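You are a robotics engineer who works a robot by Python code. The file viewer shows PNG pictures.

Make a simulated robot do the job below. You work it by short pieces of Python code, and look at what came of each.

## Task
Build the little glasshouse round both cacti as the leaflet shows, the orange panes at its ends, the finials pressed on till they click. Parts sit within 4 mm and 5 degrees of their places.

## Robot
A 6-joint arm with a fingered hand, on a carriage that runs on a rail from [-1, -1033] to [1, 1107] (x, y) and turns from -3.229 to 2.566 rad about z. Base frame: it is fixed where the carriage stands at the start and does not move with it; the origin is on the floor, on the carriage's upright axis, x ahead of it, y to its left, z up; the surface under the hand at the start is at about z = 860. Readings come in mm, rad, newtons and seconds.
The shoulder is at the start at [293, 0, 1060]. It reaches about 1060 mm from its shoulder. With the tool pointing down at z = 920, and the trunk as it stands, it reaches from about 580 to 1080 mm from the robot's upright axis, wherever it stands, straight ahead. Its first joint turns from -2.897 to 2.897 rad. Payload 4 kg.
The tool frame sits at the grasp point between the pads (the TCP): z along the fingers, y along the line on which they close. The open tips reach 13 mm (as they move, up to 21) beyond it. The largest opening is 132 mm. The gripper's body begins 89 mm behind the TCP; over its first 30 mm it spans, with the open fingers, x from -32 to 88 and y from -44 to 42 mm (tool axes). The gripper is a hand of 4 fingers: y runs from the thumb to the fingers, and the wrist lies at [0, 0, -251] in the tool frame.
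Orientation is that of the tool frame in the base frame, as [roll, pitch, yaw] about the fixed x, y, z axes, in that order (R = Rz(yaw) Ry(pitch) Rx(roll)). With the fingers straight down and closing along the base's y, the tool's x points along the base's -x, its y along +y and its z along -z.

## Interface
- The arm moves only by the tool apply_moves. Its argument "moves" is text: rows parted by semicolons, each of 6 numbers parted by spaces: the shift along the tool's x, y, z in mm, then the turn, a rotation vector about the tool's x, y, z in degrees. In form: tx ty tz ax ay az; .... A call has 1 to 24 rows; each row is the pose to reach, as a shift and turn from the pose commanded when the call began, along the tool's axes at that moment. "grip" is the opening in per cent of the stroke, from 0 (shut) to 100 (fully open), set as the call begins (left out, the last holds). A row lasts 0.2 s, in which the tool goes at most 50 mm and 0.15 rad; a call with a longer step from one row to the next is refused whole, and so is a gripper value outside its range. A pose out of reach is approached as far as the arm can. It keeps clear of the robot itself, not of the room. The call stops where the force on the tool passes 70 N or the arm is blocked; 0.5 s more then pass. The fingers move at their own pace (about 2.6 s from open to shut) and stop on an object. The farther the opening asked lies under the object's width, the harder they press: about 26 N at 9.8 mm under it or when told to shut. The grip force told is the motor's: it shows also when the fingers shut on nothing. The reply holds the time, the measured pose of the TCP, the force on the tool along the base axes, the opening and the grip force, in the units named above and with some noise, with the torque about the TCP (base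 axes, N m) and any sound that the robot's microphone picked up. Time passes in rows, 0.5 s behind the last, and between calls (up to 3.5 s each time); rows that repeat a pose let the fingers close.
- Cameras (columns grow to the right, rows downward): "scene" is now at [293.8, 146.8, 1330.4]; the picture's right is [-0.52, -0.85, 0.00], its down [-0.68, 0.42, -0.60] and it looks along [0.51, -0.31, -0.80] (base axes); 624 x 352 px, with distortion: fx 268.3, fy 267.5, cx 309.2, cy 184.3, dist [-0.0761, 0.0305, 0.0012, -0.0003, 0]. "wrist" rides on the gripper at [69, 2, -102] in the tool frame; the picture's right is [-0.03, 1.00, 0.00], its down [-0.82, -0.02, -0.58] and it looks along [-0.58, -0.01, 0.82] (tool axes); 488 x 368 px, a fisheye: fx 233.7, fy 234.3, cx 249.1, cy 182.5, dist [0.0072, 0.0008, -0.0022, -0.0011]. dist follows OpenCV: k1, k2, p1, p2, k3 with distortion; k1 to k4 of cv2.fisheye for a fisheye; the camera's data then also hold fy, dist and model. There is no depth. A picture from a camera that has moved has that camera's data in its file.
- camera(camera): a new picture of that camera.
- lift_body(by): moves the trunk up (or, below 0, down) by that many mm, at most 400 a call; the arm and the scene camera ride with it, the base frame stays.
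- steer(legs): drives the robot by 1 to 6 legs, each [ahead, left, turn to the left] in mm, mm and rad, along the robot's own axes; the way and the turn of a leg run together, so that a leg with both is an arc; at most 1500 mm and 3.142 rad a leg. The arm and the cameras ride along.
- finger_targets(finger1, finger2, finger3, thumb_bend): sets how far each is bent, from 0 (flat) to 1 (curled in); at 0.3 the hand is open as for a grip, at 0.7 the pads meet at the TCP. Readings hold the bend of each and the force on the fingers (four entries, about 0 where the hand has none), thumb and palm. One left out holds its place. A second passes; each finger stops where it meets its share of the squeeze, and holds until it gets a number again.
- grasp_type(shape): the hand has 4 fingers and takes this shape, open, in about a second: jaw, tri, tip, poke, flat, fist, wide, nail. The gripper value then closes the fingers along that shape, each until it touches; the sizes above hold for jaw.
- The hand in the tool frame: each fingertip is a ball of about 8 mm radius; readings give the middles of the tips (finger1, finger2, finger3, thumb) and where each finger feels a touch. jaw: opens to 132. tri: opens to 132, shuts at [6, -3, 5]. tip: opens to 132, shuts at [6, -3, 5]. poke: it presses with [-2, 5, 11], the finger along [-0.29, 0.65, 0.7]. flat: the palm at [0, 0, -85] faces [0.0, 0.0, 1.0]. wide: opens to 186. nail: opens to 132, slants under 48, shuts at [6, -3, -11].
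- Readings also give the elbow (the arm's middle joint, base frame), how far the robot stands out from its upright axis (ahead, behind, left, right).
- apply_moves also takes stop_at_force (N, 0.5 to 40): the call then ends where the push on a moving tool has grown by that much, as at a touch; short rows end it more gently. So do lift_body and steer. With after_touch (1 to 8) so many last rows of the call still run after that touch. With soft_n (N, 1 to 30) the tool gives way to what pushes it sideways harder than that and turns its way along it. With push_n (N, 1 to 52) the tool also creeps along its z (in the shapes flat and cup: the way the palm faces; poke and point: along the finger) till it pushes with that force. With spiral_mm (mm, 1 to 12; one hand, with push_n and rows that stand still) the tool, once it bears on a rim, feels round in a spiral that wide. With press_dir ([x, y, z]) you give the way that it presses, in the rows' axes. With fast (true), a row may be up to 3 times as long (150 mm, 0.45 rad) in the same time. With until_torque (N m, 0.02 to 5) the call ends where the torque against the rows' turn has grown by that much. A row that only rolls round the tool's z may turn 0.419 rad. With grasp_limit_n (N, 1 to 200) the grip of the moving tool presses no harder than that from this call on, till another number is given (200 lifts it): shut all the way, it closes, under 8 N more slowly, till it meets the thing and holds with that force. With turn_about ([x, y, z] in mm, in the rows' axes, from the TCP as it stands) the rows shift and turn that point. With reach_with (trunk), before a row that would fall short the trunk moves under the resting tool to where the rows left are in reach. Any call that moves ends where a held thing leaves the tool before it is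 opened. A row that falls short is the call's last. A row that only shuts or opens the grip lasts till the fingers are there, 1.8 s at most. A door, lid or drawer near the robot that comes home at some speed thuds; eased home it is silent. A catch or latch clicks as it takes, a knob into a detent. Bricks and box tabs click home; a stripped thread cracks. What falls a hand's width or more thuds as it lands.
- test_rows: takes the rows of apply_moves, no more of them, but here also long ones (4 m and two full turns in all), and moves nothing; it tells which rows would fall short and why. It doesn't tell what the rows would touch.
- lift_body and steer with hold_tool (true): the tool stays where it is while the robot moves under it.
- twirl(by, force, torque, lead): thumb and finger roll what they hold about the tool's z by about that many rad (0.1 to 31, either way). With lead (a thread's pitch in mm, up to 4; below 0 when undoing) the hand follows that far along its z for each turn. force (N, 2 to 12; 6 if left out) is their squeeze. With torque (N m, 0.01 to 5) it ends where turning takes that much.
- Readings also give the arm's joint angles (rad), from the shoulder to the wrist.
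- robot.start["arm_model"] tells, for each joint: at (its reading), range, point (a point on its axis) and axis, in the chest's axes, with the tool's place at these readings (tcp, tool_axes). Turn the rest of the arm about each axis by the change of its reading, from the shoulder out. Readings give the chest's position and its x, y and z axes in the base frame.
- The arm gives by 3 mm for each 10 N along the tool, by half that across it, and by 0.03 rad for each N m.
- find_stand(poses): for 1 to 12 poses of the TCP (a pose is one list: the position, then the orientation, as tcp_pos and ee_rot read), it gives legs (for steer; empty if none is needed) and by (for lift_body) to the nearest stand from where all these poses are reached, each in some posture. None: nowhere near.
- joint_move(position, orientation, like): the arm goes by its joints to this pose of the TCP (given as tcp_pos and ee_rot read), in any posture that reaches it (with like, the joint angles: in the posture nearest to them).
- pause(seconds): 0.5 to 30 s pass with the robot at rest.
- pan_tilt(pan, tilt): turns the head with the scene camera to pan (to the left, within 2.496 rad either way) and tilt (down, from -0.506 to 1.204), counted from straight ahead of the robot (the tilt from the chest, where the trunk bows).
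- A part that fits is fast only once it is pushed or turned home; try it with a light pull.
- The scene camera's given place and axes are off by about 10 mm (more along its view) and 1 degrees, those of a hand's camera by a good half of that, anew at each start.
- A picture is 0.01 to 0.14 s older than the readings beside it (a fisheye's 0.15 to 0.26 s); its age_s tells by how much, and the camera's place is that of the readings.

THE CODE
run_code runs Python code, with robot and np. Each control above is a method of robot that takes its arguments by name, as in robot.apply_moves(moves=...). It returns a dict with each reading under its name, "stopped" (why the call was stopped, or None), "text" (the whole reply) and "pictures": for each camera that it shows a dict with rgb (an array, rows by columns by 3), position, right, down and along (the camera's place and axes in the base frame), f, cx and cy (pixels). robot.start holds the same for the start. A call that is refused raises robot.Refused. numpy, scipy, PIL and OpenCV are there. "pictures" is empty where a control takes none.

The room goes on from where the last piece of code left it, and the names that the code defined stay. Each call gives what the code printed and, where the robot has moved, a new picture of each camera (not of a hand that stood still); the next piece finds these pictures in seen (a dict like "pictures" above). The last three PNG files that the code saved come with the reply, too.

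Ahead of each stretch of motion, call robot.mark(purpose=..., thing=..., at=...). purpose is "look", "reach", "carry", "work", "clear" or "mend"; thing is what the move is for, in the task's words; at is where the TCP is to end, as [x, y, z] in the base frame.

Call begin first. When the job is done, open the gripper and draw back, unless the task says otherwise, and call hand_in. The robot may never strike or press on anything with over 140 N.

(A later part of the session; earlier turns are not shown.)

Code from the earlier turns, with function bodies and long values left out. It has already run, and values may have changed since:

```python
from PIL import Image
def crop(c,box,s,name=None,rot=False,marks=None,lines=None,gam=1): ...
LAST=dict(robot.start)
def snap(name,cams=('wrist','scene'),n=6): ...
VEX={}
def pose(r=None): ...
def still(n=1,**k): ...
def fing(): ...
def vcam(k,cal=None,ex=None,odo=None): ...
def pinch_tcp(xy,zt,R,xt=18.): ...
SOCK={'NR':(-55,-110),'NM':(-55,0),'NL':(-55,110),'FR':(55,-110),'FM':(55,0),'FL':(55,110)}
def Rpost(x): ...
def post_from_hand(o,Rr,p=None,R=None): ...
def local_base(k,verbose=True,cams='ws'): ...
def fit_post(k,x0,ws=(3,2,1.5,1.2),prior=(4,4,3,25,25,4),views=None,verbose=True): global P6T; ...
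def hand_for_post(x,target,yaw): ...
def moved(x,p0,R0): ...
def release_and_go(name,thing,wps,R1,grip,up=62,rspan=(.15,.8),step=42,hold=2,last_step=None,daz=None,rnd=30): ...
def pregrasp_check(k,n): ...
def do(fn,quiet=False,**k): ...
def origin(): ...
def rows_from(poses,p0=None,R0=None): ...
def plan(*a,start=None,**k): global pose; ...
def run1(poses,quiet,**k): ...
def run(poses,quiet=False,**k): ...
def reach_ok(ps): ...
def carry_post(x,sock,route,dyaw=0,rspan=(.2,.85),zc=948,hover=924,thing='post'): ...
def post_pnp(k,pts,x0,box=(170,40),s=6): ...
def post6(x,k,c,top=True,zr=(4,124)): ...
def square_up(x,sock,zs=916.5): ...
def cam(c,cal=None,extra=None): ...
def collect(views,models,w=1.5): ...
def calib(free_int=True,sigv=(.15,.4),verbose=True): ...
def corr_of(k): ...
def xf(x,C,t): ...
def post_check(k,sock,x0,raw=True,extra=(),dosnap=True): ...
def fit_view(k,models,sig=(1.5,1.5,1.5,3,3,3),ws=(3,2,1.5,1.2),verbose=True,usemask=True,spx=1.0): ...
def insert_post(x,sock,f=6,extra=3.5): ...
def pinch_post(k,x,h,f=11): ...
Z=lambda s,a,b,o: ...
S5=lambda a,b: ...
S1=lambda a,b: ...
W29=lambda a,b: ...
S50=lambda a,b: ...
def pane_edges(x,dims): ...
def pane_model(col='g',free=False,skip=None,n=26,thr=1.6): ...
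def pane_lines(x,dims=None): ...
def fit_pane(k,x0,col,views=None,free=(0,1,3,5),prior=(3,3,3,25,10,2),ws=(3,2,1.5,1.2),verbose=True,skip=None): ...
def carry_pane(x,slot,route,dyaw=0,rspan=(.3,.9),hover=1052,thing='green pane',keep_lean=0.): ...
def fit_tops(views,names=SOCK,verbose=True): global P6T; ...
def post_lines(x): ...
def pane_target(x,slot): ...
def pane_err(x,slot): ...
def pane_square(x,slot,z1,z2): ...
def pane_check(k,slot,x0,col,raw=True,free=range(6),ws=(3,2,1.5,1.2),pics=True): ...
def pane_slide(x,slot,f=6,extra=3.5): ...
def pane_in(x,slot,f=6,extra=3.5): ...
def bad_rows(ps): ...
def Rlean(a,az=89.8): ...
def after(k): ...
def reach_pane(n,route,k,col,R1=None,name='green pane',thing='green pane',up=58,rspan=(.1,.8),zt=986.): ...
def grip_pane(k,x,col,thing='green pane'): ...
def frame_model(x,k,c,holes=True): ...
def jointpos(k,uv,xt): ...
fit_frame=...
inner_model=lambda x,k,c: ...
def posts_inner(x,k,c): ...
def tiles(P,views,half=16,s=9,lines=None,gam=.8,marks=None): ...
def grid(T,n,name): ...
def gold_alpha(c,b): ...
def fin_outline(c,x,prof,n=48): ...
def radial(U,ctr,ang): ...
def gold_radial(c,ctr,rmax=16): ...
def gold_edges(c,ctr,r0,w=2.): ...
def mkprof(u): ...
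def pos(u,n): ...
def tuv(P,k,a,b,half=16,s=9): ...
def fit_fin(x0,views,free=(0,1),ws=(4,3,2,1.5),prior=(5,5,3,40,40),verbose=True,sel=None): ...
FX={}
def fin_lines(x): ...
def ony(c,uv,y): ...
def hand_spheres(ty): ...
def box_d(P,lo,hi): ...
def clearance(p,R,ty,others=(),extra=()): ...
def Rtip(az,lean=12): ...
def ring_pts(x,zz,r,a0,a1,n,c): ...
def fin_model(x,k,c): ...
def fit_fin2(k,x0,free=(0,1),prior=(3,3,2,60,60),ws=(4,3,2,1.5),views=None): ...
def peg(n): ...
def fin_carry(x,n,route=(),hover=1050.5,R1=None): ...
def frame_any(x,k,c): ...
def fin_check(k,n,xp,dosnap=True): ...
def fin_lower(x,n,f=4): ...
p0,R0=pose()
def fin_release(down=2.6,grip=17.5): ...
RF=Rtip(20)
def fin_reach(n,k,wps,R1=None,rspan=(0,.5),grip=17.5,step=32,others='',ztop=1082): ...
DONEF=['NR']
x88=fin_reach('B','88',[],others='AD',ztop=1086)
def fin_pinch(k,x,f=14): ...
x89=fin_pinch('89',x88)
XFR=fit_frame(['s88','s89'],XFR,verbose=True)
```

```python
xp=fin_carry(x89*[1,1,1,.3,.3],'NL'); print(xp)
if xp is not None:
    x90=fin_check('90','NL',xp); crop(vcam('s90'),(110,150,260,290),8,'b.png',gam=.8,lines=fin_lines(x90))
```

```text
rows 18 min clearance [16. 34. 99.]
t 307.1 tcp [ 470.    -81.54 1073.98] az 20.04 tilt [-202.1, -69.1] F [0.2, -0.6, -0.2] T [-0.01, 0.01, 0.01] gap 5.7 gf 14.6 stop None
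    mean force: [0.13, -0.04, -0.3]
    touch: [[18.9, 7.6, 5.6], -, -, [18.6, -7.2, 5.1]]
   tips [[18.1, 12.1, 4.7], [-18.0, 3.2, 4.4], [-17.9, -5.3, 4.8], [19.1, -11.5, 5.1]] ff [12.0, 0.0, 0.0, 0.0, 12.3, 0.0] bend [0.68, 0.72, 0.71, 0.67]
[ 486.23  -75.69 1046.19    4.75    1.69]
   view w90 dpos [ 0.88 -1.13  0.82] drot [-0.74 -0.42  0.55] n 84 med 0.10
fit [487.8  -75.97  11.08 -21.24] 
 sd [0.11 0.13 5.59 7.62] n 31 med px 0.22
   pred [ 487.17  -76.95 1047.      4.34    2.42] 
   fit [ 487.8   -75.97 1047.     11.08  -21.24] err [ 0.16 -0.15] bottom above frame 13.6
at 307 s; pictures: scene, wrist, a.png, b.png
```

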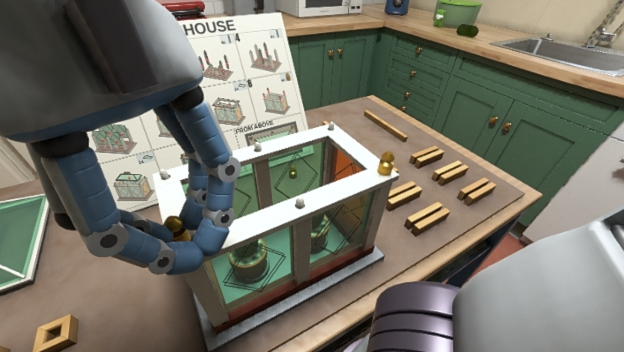

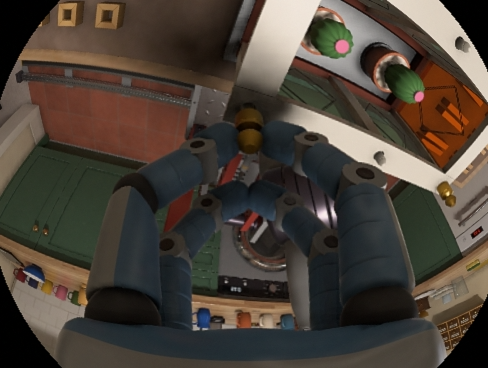

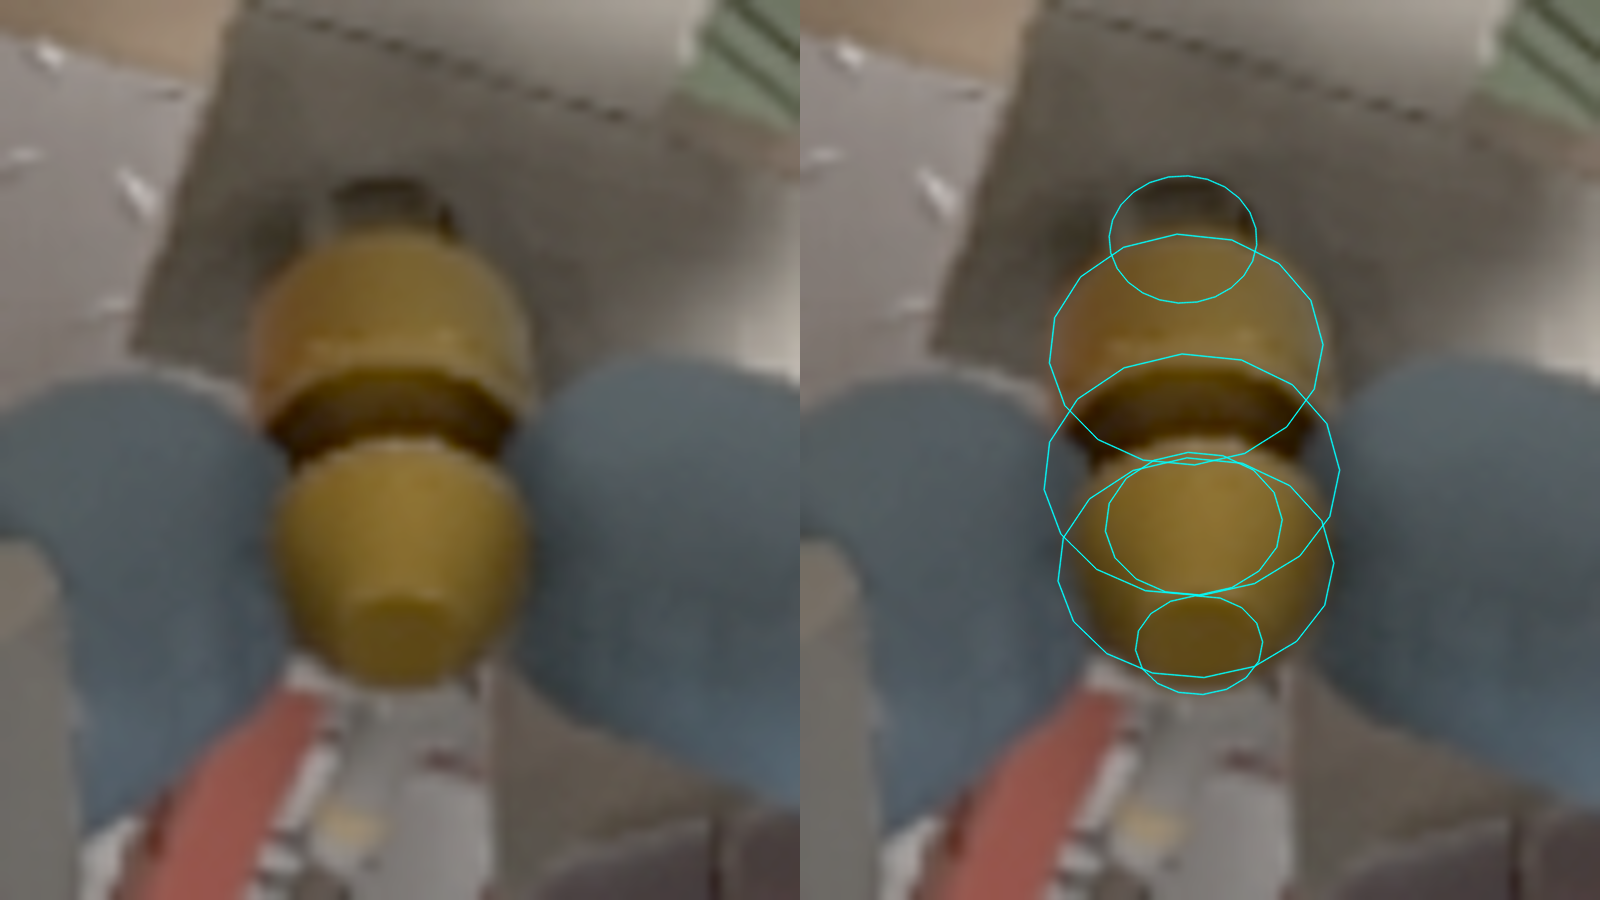

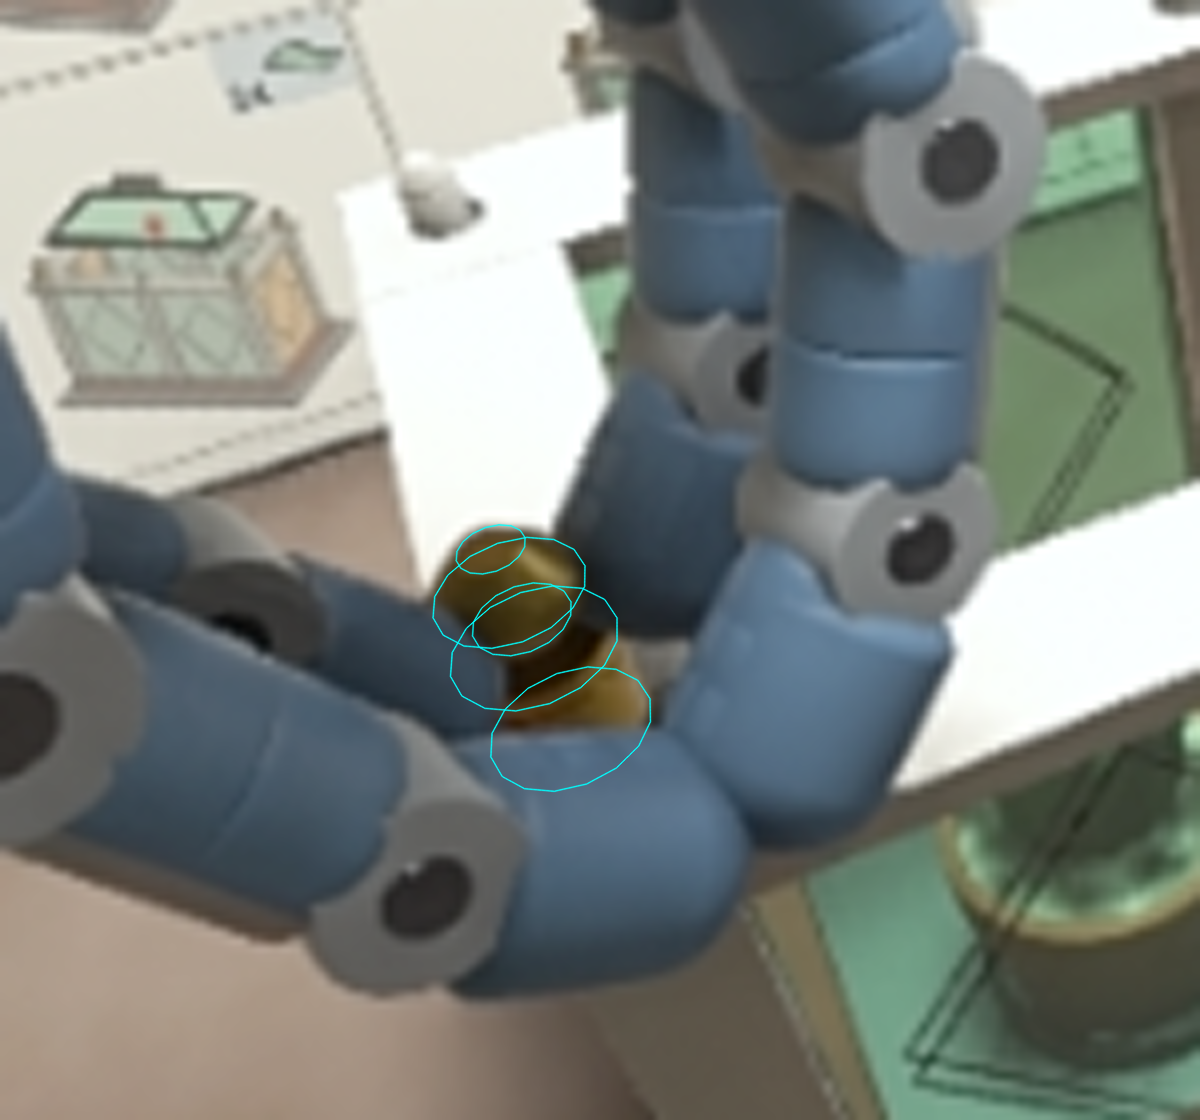

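```python
def fin_press(x,n,f=8):
    p0,R0=pose(); d=np.r_[peg(n)[:2]-x[:2],0]; H=x[2]-peg(n)[2]
    robot.mark(purpose='work',thing='finial pressed on till it clicks',at=list(p0+d-[0,0,H]))
    z0=max(1.5,H-14.5); zs=np.r_[z0/2,np.linspace(z0,H+3.5,7)] if z0>2 else np.linspace(z0,H+3.5,7)
    r=run([(p0+d-[0,0,q],R0) for q in zs],stop_at_force=f); fing()
    y=moved(np.r_[x,0],p0,R0)[:5]; print('   now',y,'above frame %.1f'%(y[2]-peg(n)[2]),'heard:',r.get('heard')); return y,r
xq,r=fin_press(x90,'NL')
```

```text
t 309.4 tcp [ 471.42  -82.41 1061.42] az 20.18 tilt [-202.4, -69.3] F [0.7, -0.1, 1.5] T [0.0, 0.0, -0.02] gap 5.8 gf 13.7 stop stopped in row 7: the force on the tool changed by as much as was asked; the commanded pose now lies on the row's line, as far along as the tool got
    touch: [[19.3, 7.4, 5.9], -, -, [19.4, -6.8, 5.0]]
    heard: snap
    stopped in row 7: the force on the tool changed by as much as was asked; the commanded pose now lies on the row's line, as far along as the tool got
   tips [[18.1, 12.1, 4.7], [-18.0, 3.2, 4.4], [-17.9, -5.3, 4.8], [19.1, -11.5, 5.1]] ff [13.9, 0.0, 0.0, 0.1, 13.5, 0.0] bend [0.68, 0.72, 0.71, 0.67]
   now [ 489.2   -76.79 1034.43   11.6   -21.53] above frame 1.0 heard: snap
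at 309 s; pictures: scene, wrist
```

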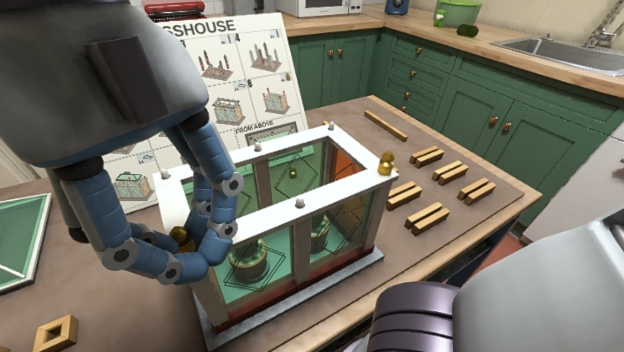

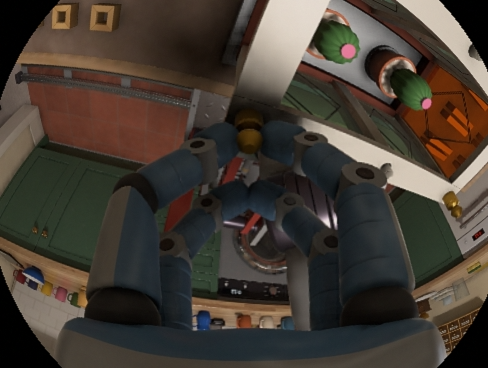

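```python
def fin_pull(k,n,up=2.6):
    snap(k+'0'); VEX['s'+k+'0']=VEX['s50']; p0,R0=pose()
    robot.mark(purpose='work',thing='finial, light pull check',at=list(p0+[0,0,up]))
    r=run([(p0+[0,0,up],R0)]*3); fing(); print('   hand moved',pose()[0]-p0)
    snap(k+'1'); VEX['s'+k+'1']=VEX['s50']
    for kk in (k+'0',k+'1'):
        x=fit_frame(['s'+kk],XFR,verbose=False); print('  ',kk,x,n,'corner z %.2f'%(x[:3]+Rpost(x)@np.r_[SOCK[n],0])[2])
fin_pull('91','NL')
```

```text
t 310.1 tcp [ 469.79  -83.51 1063.6 ] az 20.10 tilt [-202.7, -71.2] F [-0.1, -0.3, -1.3] T [-0.05, 0.03, 0.01] gap 5.7 gf 13.6 stop None
    mean force: [0.2, -0.49, -1.6]
    touch: [[18.7, 6.9, 4.8], -, -, [19.4, -7.3, 4.6]]
   tips [[18.0, 10.6, 4.8], [-18.0, 3.2, 4.4], [-17.9, -5.3, 4.8], [19.1, -11.5, 5.1]] ff [13.3, 0.0, 0.1, 0.1, 12.7, 0.0] bend [0.68, 0.72, 0.71, 0.67]
   hand moved [-1.63 -1.1   2.18]
   910 [ 542.91 -185.95 1033.75   -4.15   -0.82    0.02] NL corner z 1033.61
   911 [ 542.86 -185.99 1034.49   -0.91   -5.31    0.06] NL corner z 1035.02
at 310 s; pictures: scene, wrist
```

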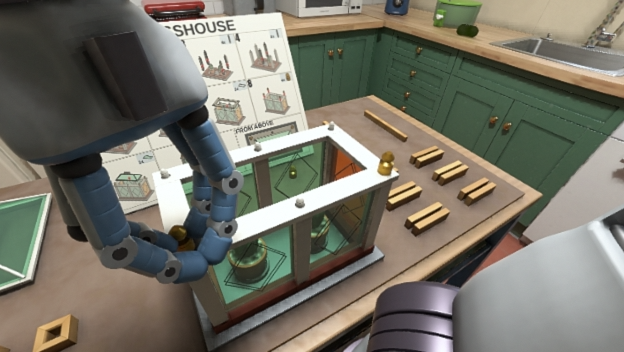

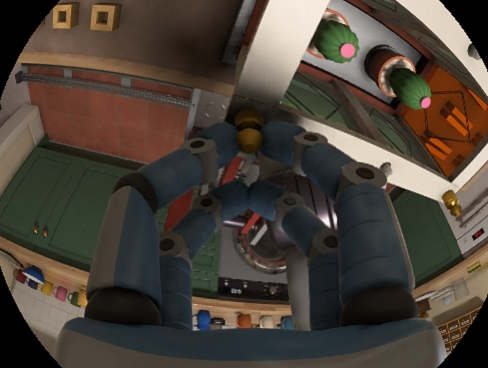

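```python
fin_release(down=3.4); DONEF.append('NL')
RF=Rtip(24)
x92=fin_reach('D','92',[],others='A',ztop=1086)
print(fit_frame(['s92'],XFR,verbose=False))
```

```text
t 310.6 tcp [ 471.97  -84.35 1061.7 ] az 20.07 tilt [-201.5, -68.0] F [-1.1, 1.1, 3.9] T [-0.03, -0.04, 0.03] gap 5.7 gf 13.7 stop None
    touch: [[19.3, 7.2, 4.8], -, -, [19.2, -7.2, 4.6]]
rows 19 min clearance [24. 26. 10.]
t 317.1 tcp [ 690.57 -294.73  898.93] az 24.00 tilt [-186.8, -82.1] F [-0.1, 0.9, -1.4] T [0.01, -0.03, 0.0] gap 35.3 gf 0.0 stop None
    mean force: [-0.19, -0.16, -0.29]
   tips [[17.9, 25.0, 6.2], [-17.4, 24.0, 5.5], [-18.0, -24.1, 5.3], [19.1, -25.9, 4.9]] ff [0.0, 0.1, 0.0, 0.0, 0.0, 0.0] bend [0.6, 0.6, 0.6, 0.59]
fit [ 704.25 -288.59] 
 sd [0.08 0.06] n 29 med px 0.15
   neck in hand [17.3  -0.03  9.5 ]
[ 542.22 -185.42 1033.82   -2.83   -0.49    0.28]
at 317 s; pictures: scene, wrist, a.png
```

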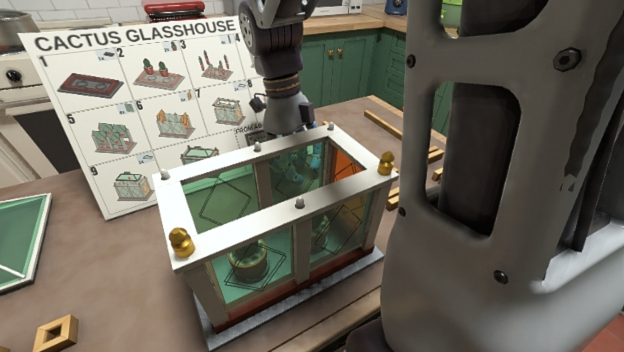

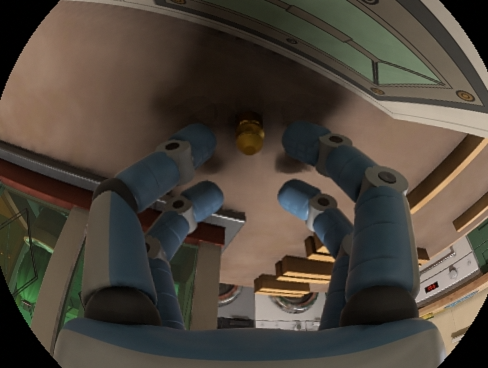

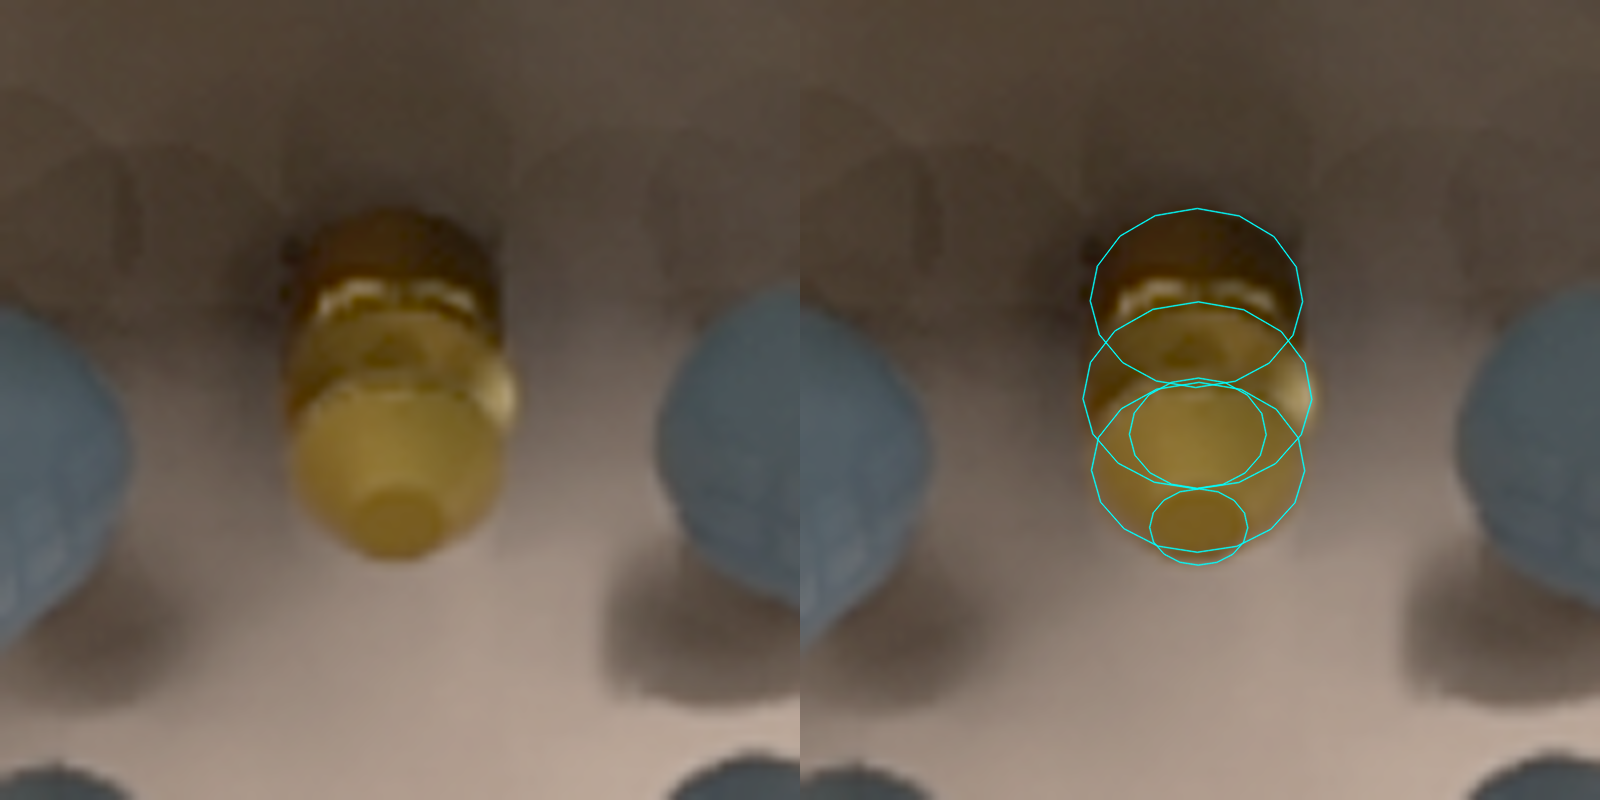

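```python
x93=fin_pinch('93',x92+[0,0,.4,0,0])
XFR=fit_frame(['s92','s93'],XFR,verbose=True)
```

```text
shift [-1.92 -0.82 -3.96]
t 319.4 tcp [ 691.05 -295.22  894.59] az 23.89 tilt [-187.6, -84.4] F [-0.2, 0.1, 1.7] T [0.02, -0.03, 0.02] gap 5.7 gf 11.1 stop None
    mean force: [-0.18, -0.08, 0.33]
    touch: [[18.9, 7.7, 8.3], -, -, [19.2, -8.3, 9.0]]
t 319.9 tcp [ 691.01 -295.31  894.14] az 23.90 tilt [-188.1, -84.3] F [-0.5, -0.2, 0.5] T [-0.04, -0.01, 0.01] gap 7.7 gf 14.0 stop None
    mean force: [-0.05, 0.25, 0.5]
    touch: [[17.8, 6.9, 5.3], -, -, [19.0, -6.4, 4.8]]
   tips [[18.2, 12.3, 3.8], [-17.6, 6.1, 5.0], [-17.7, -5.4, 5.8], [19.0, -11.5, 4.0]] ff [11.7, 0.0, 0.1, 0.0, 12.0, 0.0] bend [0.68, 0.71, 0.71, 0.66]
fit [ 701.27 -289.72  -13.46  -19.02] 
 sd [ 0.18  0.2   9.03 11.26] n 19 med px 0.19
   finial [ 701.27 -289.72  868.7   -13.46  -19.02] neck in hand [12.62 -0.75  5.15]
fit [ 542.23 -185.44 1033.81   -2.79   -0.48    0.27] 
 sd [0.12 0.05 0.11 0.92 0.94 0.05] n 353 med px 0.11
at 320 s; pictures: scene, wrist, a.png
```

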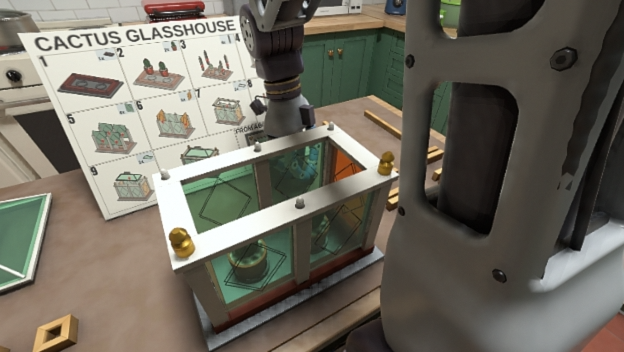

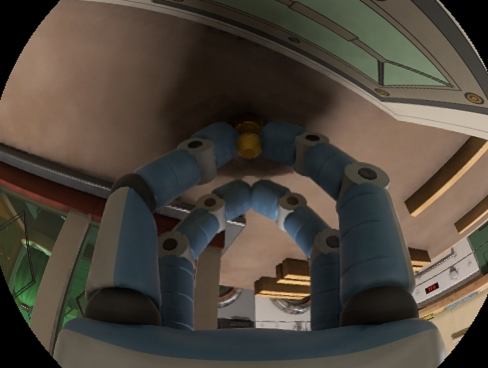

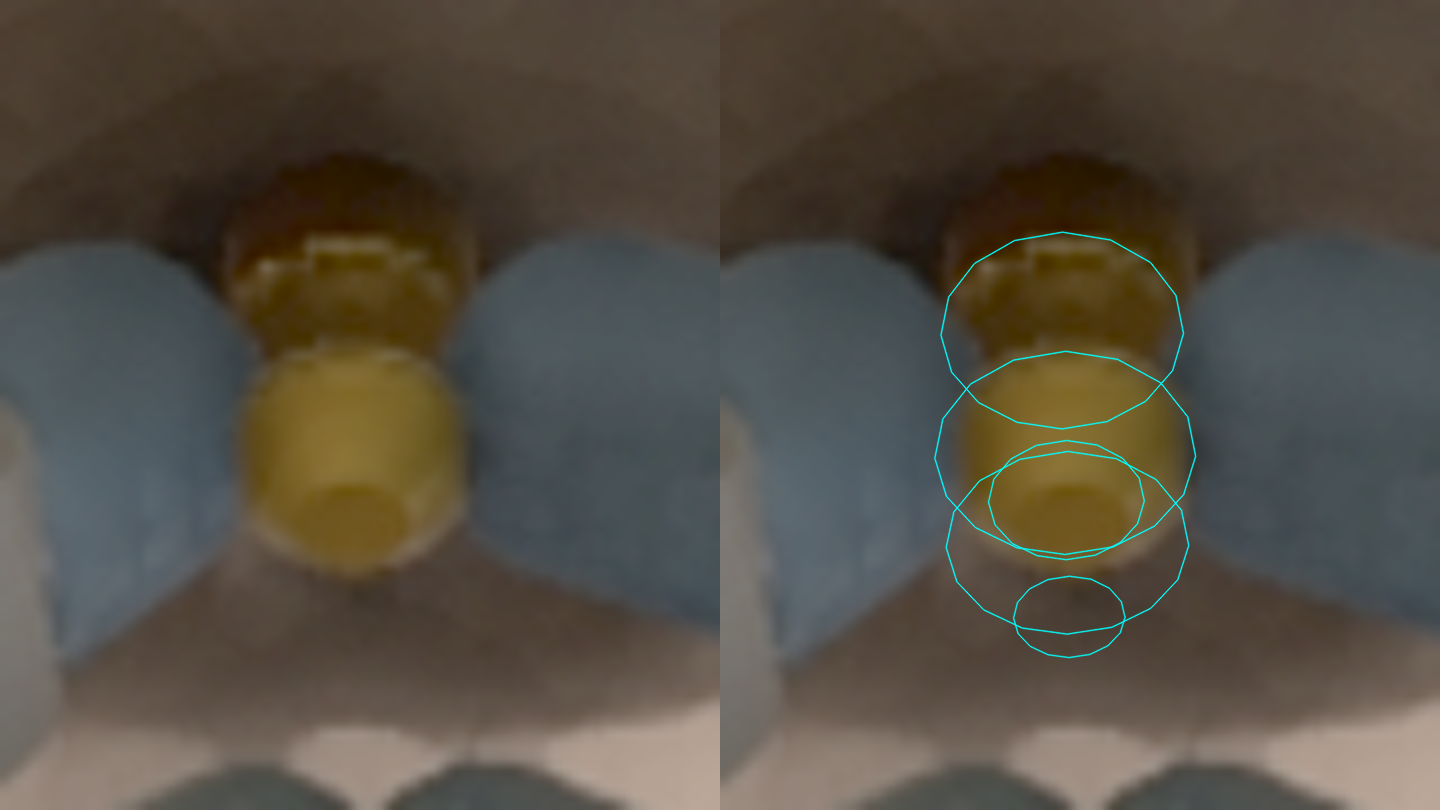

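```python
def fin_inhand(k,nx=18.3,nz=5.3):
    p,R=pose(); ft=np.array(LAST['fingertips']); x0=np.r_[p+R@[nx,(ft[0,1]+ft[3,1])/2-.4,nz]-[0,0,17.8],0,0]
    y=fit_fin2(k,x0,free=(0,1,3,4),ws=(3,2,1.5)); print('   finial',y,'neck in hand',R.T@(y[:3]+Rpost(np.r_[y,0])@[0,0,17.8]-p))
    c=vcam('w'+k); Image.fromarray(np.hstack([crop(c,(210,95,290,185),9,gam=.55),crop(c,(210,95,290,185),9,gam=.55,lines=fin_lines(y))])).save('a.png'); return y
x93=fin_inhand('93',17.8)
```

```text
fit [ 705.51 -288.39   13.53    5.09] 
 sd [0.21 0.14 8.81 7.28] n 23 med px 0.23
   finial [ 705.51 -288.39  867.48   13.53    5.09] neck in hand [17.8  -0.44  5.3 ]
at 320 s; pictures: a.png
```

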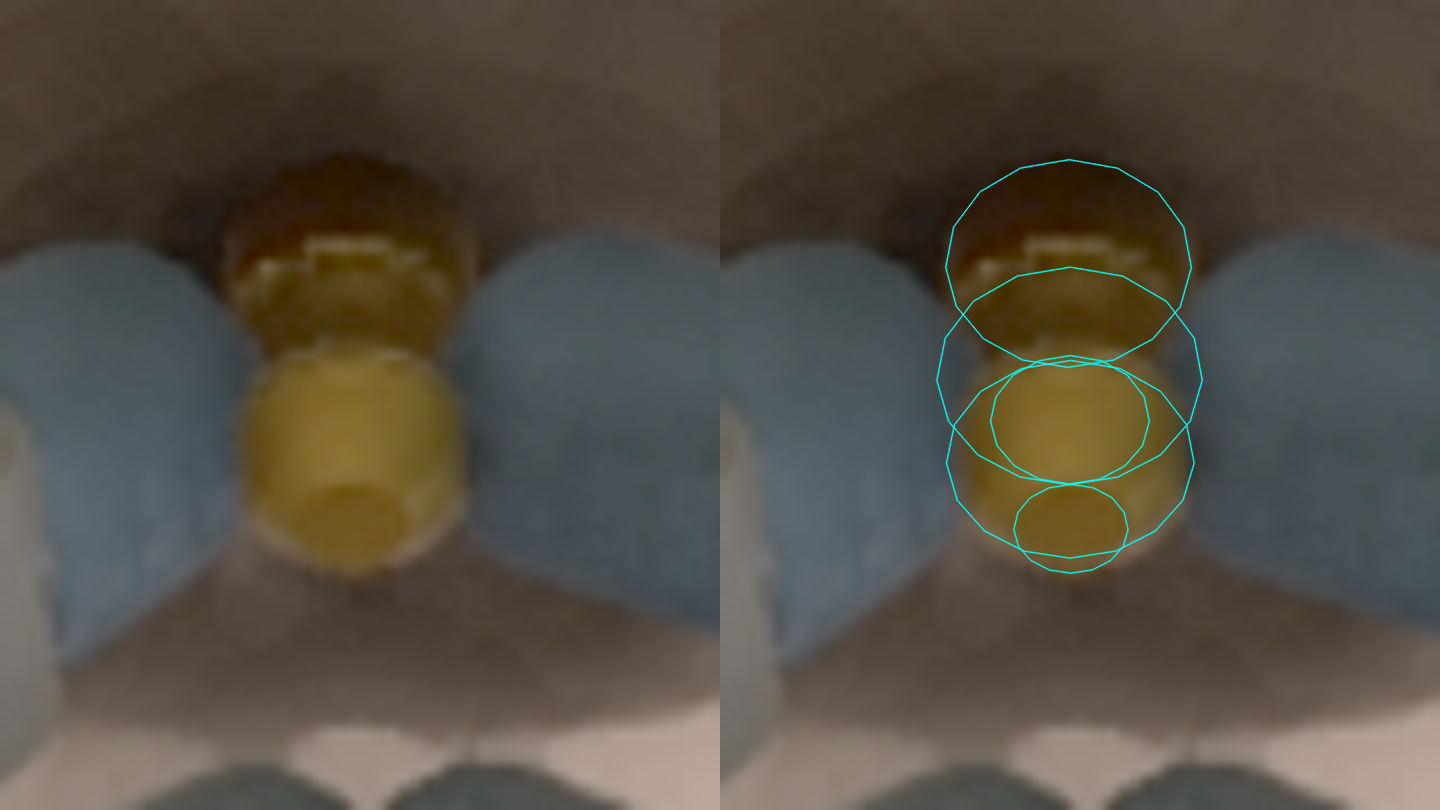

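```python
xp=fin_carry(x93*[1,1,1,.3,.3],'FR',hover=1052); print(xp)
if xp is not None:
    x94=fin_check('94','FR',xp)
```

```text
rows 14 min clearance [17. 27. 99.]
t 322.8 tcp [ 583.58 -303.42 1079.79] az 23.88 tilt [-187.1, -82.6] F [-0.8, -0.4, -0.2] T [0.0, 0.02, 0.02] gap 6.9 gf 14.1 stop None
    mean force: [-0.43, 0.11, -0.51]
    touch: [[18.0, 7.0, 5.1], -, -, [18.7, -6.3, 5.1]]
   tips [[18.2, 12.3, 3.8], [-17.6, 6.1, 5.0], [-17.7, -5.4, 5.8], [19.0, -11.5, 4.0]] ff [11.7, 0.0, 0.0, 0.1, 12.1, 0.1] bend [0.68, 0.71, 0.71, 0.67]
[ 598.12 -296.45 1053.16    2.96   -0.18]
   view w94 dpos [-0.12 -0.35  0.37] drot [-0.02 -0.44  0.03] n 88 med 0.11
fit [ 598.56 -297.15    1.39   15.36] 
 sd [0.09 0.12 5.55 6.49] n 28 med px 0.10
   pred [ 598.04 -296.8  1053.5     2.52   -0.16] 
   fit [ 598.56 -297.15 1053.5     1.39   15.36] err [ 0.81 -1.97] bottom above frame 19.6
at 323 s; pictures: scene, wrist, a.png, b.png
```

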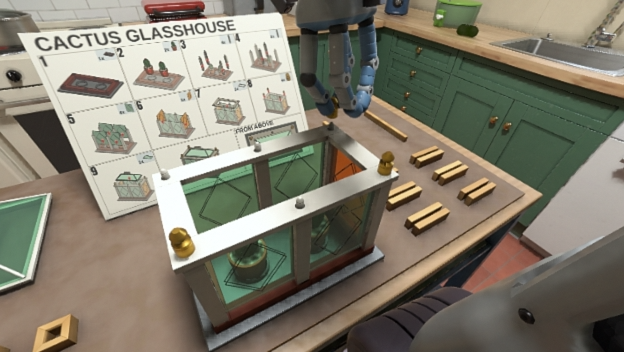

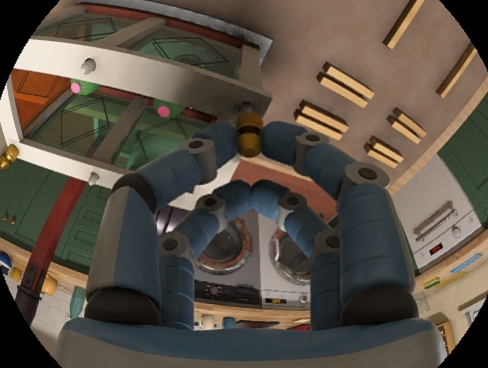

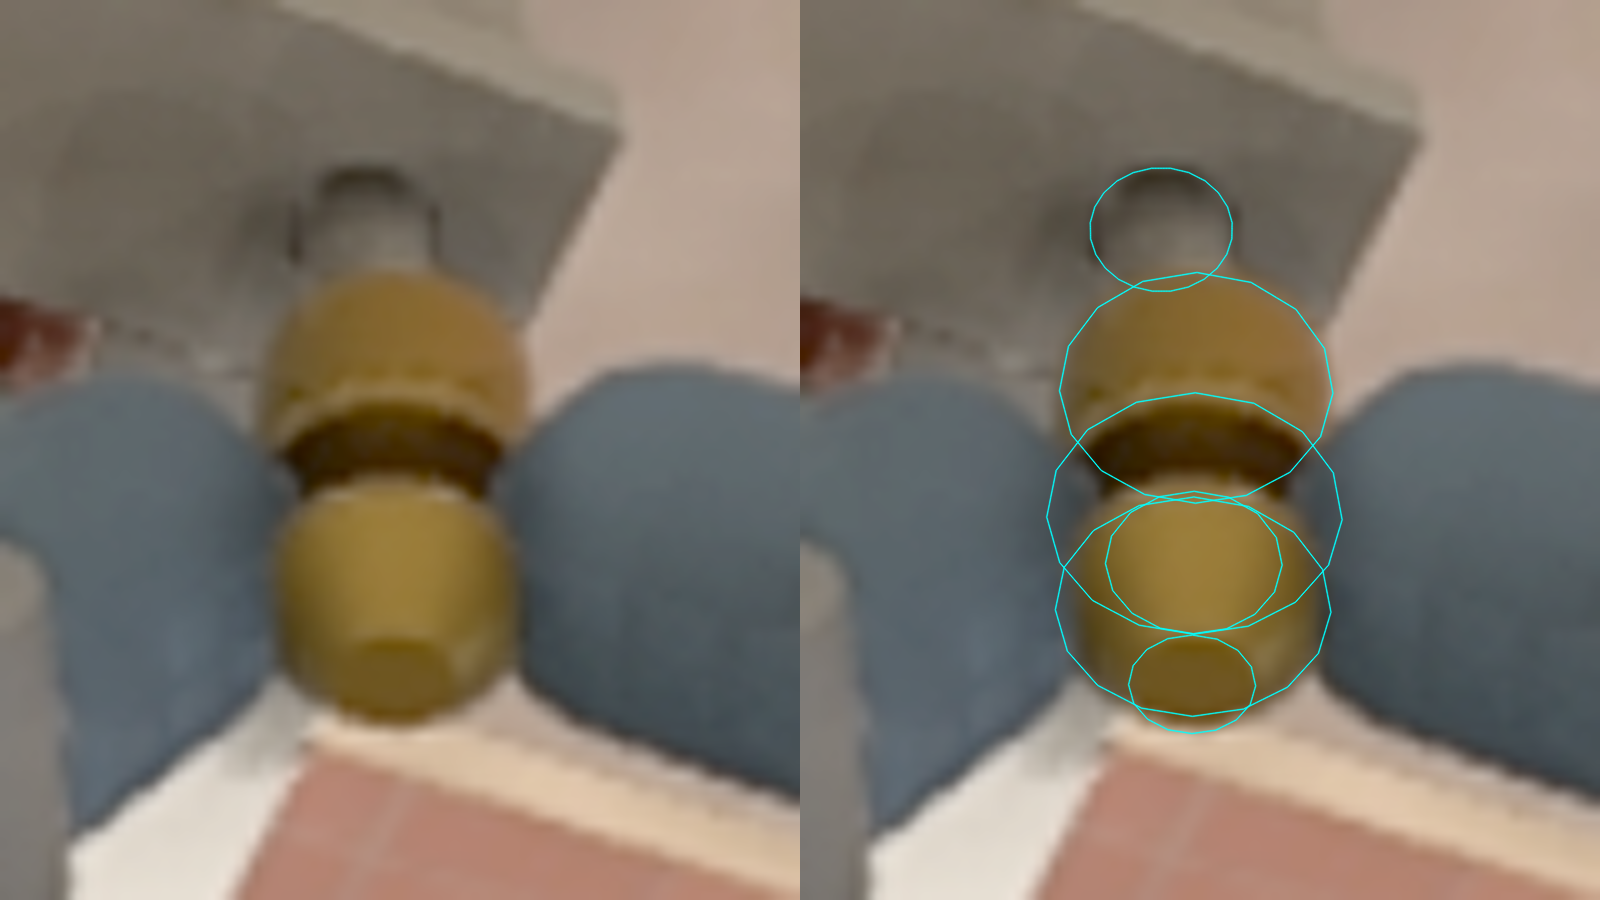

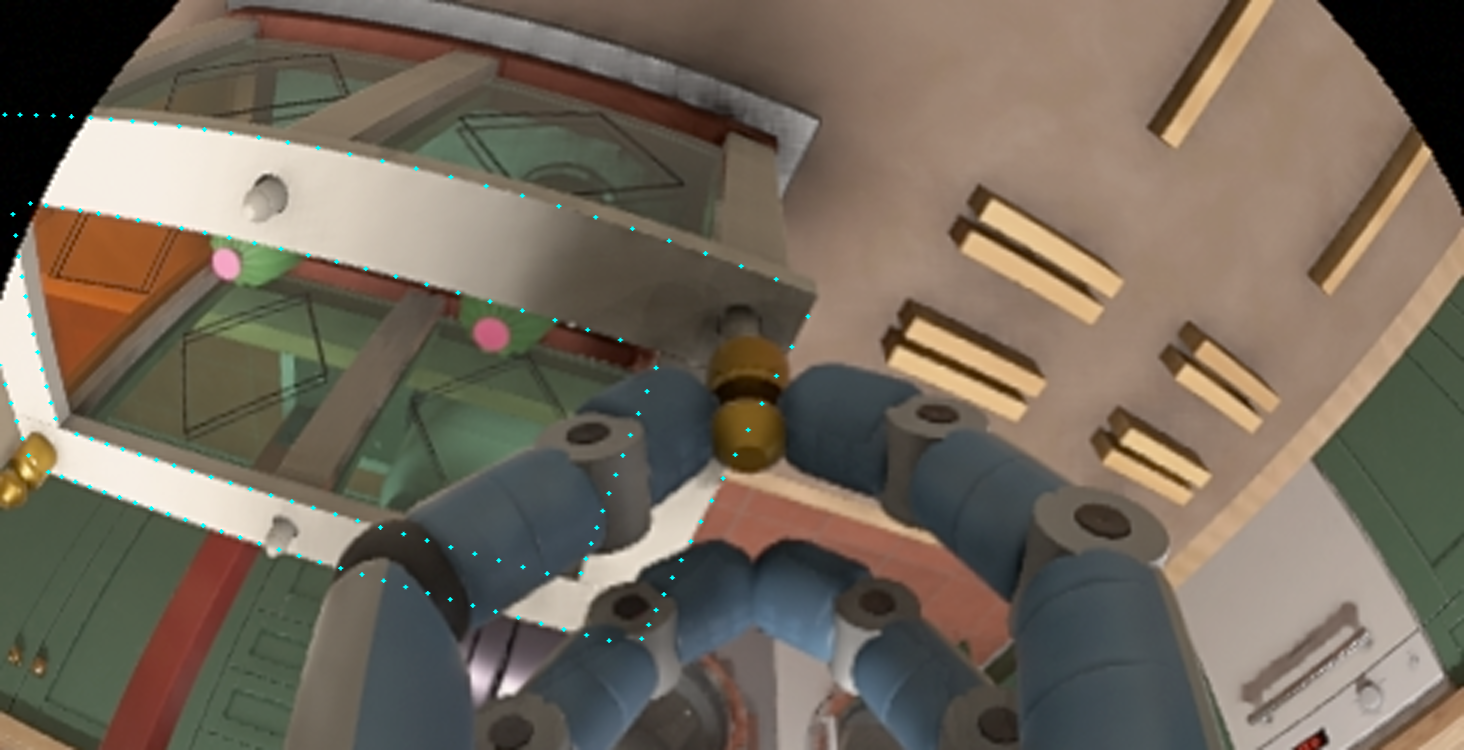

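```python
xq,r=fin_press(x94+[0,.2,0,0,0],'FR')
```

```text
t 325.1 tcp [ 581.9  -302.16 1062.28] az 23.93 tilt [-184.7, -82.5] F [0.9, 0.5, 2.0] T [0.03, -0.03, -0.02] gap 7.1 gf 14.1 stop stopped in row 8: the force on the tool changed by as much as was asked; the commanded pose now lies on the row's line, as far along as the tool got
    touch: [[17.7, 6.2, 4.4], -, -, [19.8, -6.4, 4.8]]
    heard: snap
    stopped in row 8: the force on the tool changed by as much as was asked; the commanded pose now lies on the row's line, as far along as the tool got
   tips [[18.2, 12.3, 3.8], [-17.6, 6.1, 5.0], [-17.7, -5.4, 5.8], [19.0, -11.5, 4.0]] ff [14.0, 0.0, 0.1, 0.1, 14.2, 0.0] bend [0.68, 0.71, 0.71, 0.67]
   now [ 596.93 -295.68 1036.03   -0.99   15.09] above frame 2.1 heard: snap
at 325 s; pictures: scene, wrist
```

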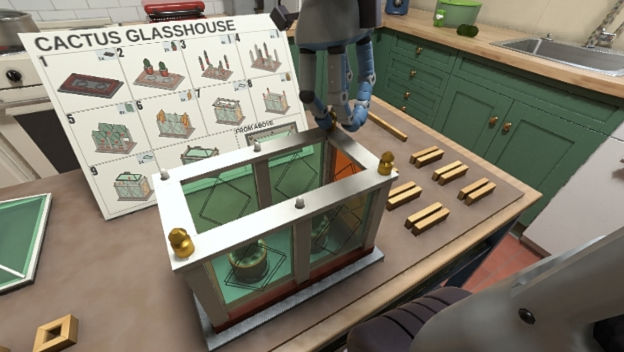

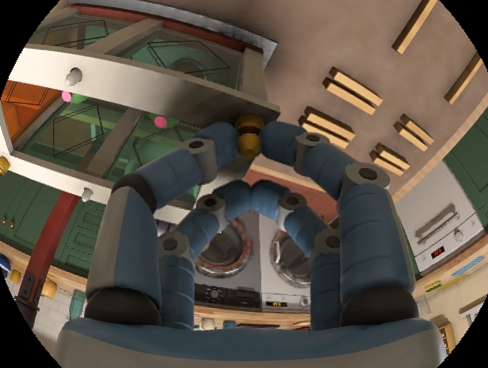

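```python
fin_pull('95','FR')
```

```text
t 325.8 tcp [ 581.04 -302.26 1062.17] az 23.97 tilt [-187.0, -85.2] F [-0.5, 0.2, -1.0] T [-0.03, 0.02, 0.01] gap 6.4 gf 13.5 stop None
    mean force: [0.17, -0.12, -1.0]
    touch: [[18.0, 7.0, 4.0], -, -, [18.5, -6.0, 4.0]]
   tips [[18.2, 12.3, 3.8], [-17.6, 6.1, 5.0], [-17.7, -5.4, 5.8], [19.0, -11.5, 4.0]] ff [12.4, 0.0, 0.0, 0.0, 12.2, 0.0] bend [0.68, 0.71, 0.71, 0.67]
   hand moved [-0.86 -0.09 -0.11]
   950 [ 542.14 -185.14 1033.99   -1.79   -1.      0.36] FR corner z 1033.98
   951 [ 542.1  -185.15 1034.72  -13.11   -1.      0.37] FR corner z 1035.34
at 326 s; pictures: scene, wrist
```

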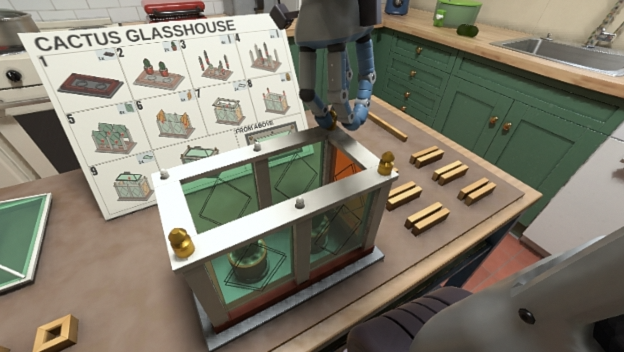

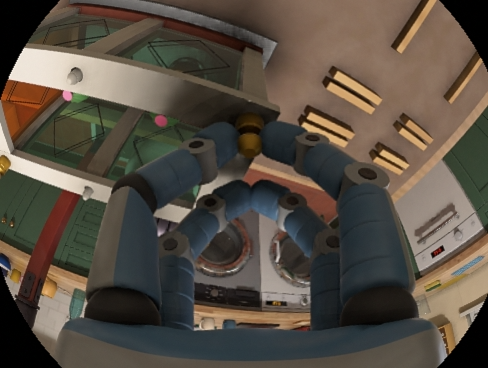

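```python
fin_release(down=3.4); DONEF.append('FR')
RF=Rtip(10)
x96=fin_reach('A','96',[],others='',ztop=1086)
print(fit_frame(['s96'],XFR,verbose=False))
```

```text
t 326.3 tcp [ 581.6  -299.88 1060.37] az 23.99 tilt [-188.5, -84.3] F [-0.5, 0.1, 3.8] T [-0.02, -0.05, 0.0] gap 6.4 gf 14.4 stop None
    touch: [[17.9, 7.8, 4.5], -, -, [19.1, -6.6, 5.2]]
rows 17 min clearance [19. 50.  8.]
t 332.3 tcp [657.59 -53.73 897.62] az 10.28 tilt [-206.6, -39.3] F [-0.2, -0.3, 0.1] T [-0.01, 0.0, -0.02] gap 32.6 gf 0.0 stop None
    mean force: [0.25, 0.1, -0.14]
   tips [[17.9, 25.3, 5.2], [-17.5, 24.3, 4.8], [-17.9, -23.5, 4.6], [19.1, -25.5, 5.8]] ff [0.0, 0.0, 0.0, 0.0, 0.1, 0.0] bend [0.6, 0.6, 0.6, 0.6]
fit [675.47 -51.29] 
 sd [0.07 0.08] n 33 med px 0.19
   neck in hand [20.05  0.78  7.47]
[ 542.07 -185.25 1033.9    -2.04   -0.71    0.28]
at 332 s; pictures: scene, wrist, a.png
```

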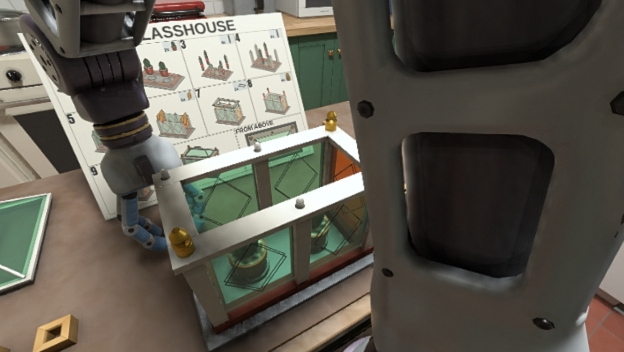

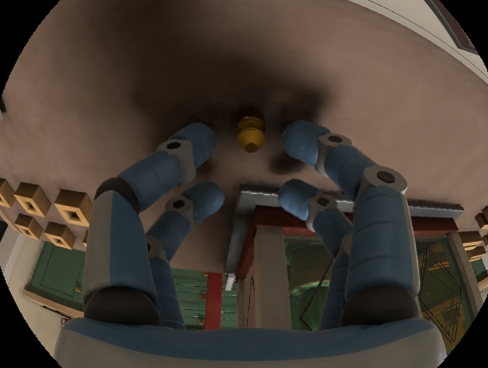

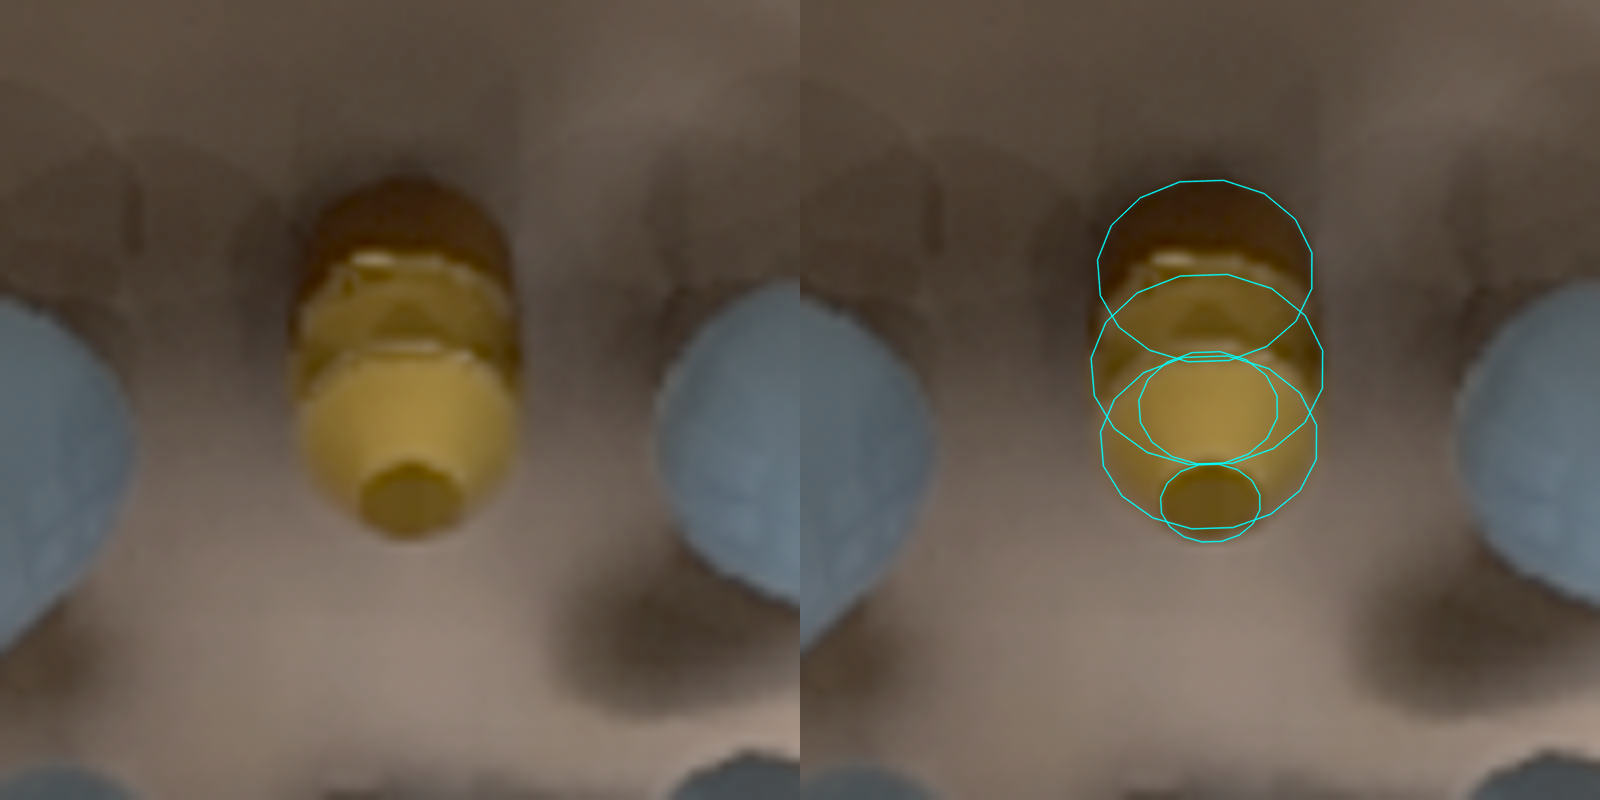

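```python
x97=fin_pinch('97',x96)
x97=fin_inhand('97',18.8)
XFR=fit_frame(['s96','s97'],XFR,verbose=True)
```

```text
shift [ 1.12 -0.59 -2.94]
t 334.6 tcp [658.83 -53.65 894.76] az 10.35 tilt [-206.2, -37.7] F [-0.8, -0.6, 0.5] T [-0.01, 0.03, 0.01] gap 6.8 gf 12.6 stop None
    mean force: [-0.16, 0.0, 0.13]
    touch: [[19.5, 9.3, 5.9], -, -, [19.3, -5.6, 6.4]]
   tips [[18.3, 13.2, 4.5], [-18.1, 5.7, 4.2], [-18.0, -4.7, 4.1], [18.4, -11.3, 4.5]] ff [9.2, 0.1, 0.0, 0.0, 9.0, 0.1] bend [0.67, 0.71, 0.72, 0.67]
fit [676.05 -51.64   4.42   2.38] 
 sd [0.1  0.15 6.55 7.3 ] n 31 med px 0.22
   finial [676.05 -51.64 868.3    4.42   2.38] neck in hand [18.81  1.09  4.83]
fit [675.81 -51.68   0.18   1.08] 
 sd [0.1  0.14 6.58 7.19] n 31 med px 0.19
   finial [675.81 -51.68 867.84   0.18   1.08] neck in hand [18.6   1.1   5.34]
fit [ 542.09 -185.29 1033.88   -2.16   -0.8     0.28] 
 sd [0.16 0.06 0.14 1.03 1.12 0.06] n 298 med px 0.13
at 335 s; pictures: scene, wrist, a.png
```

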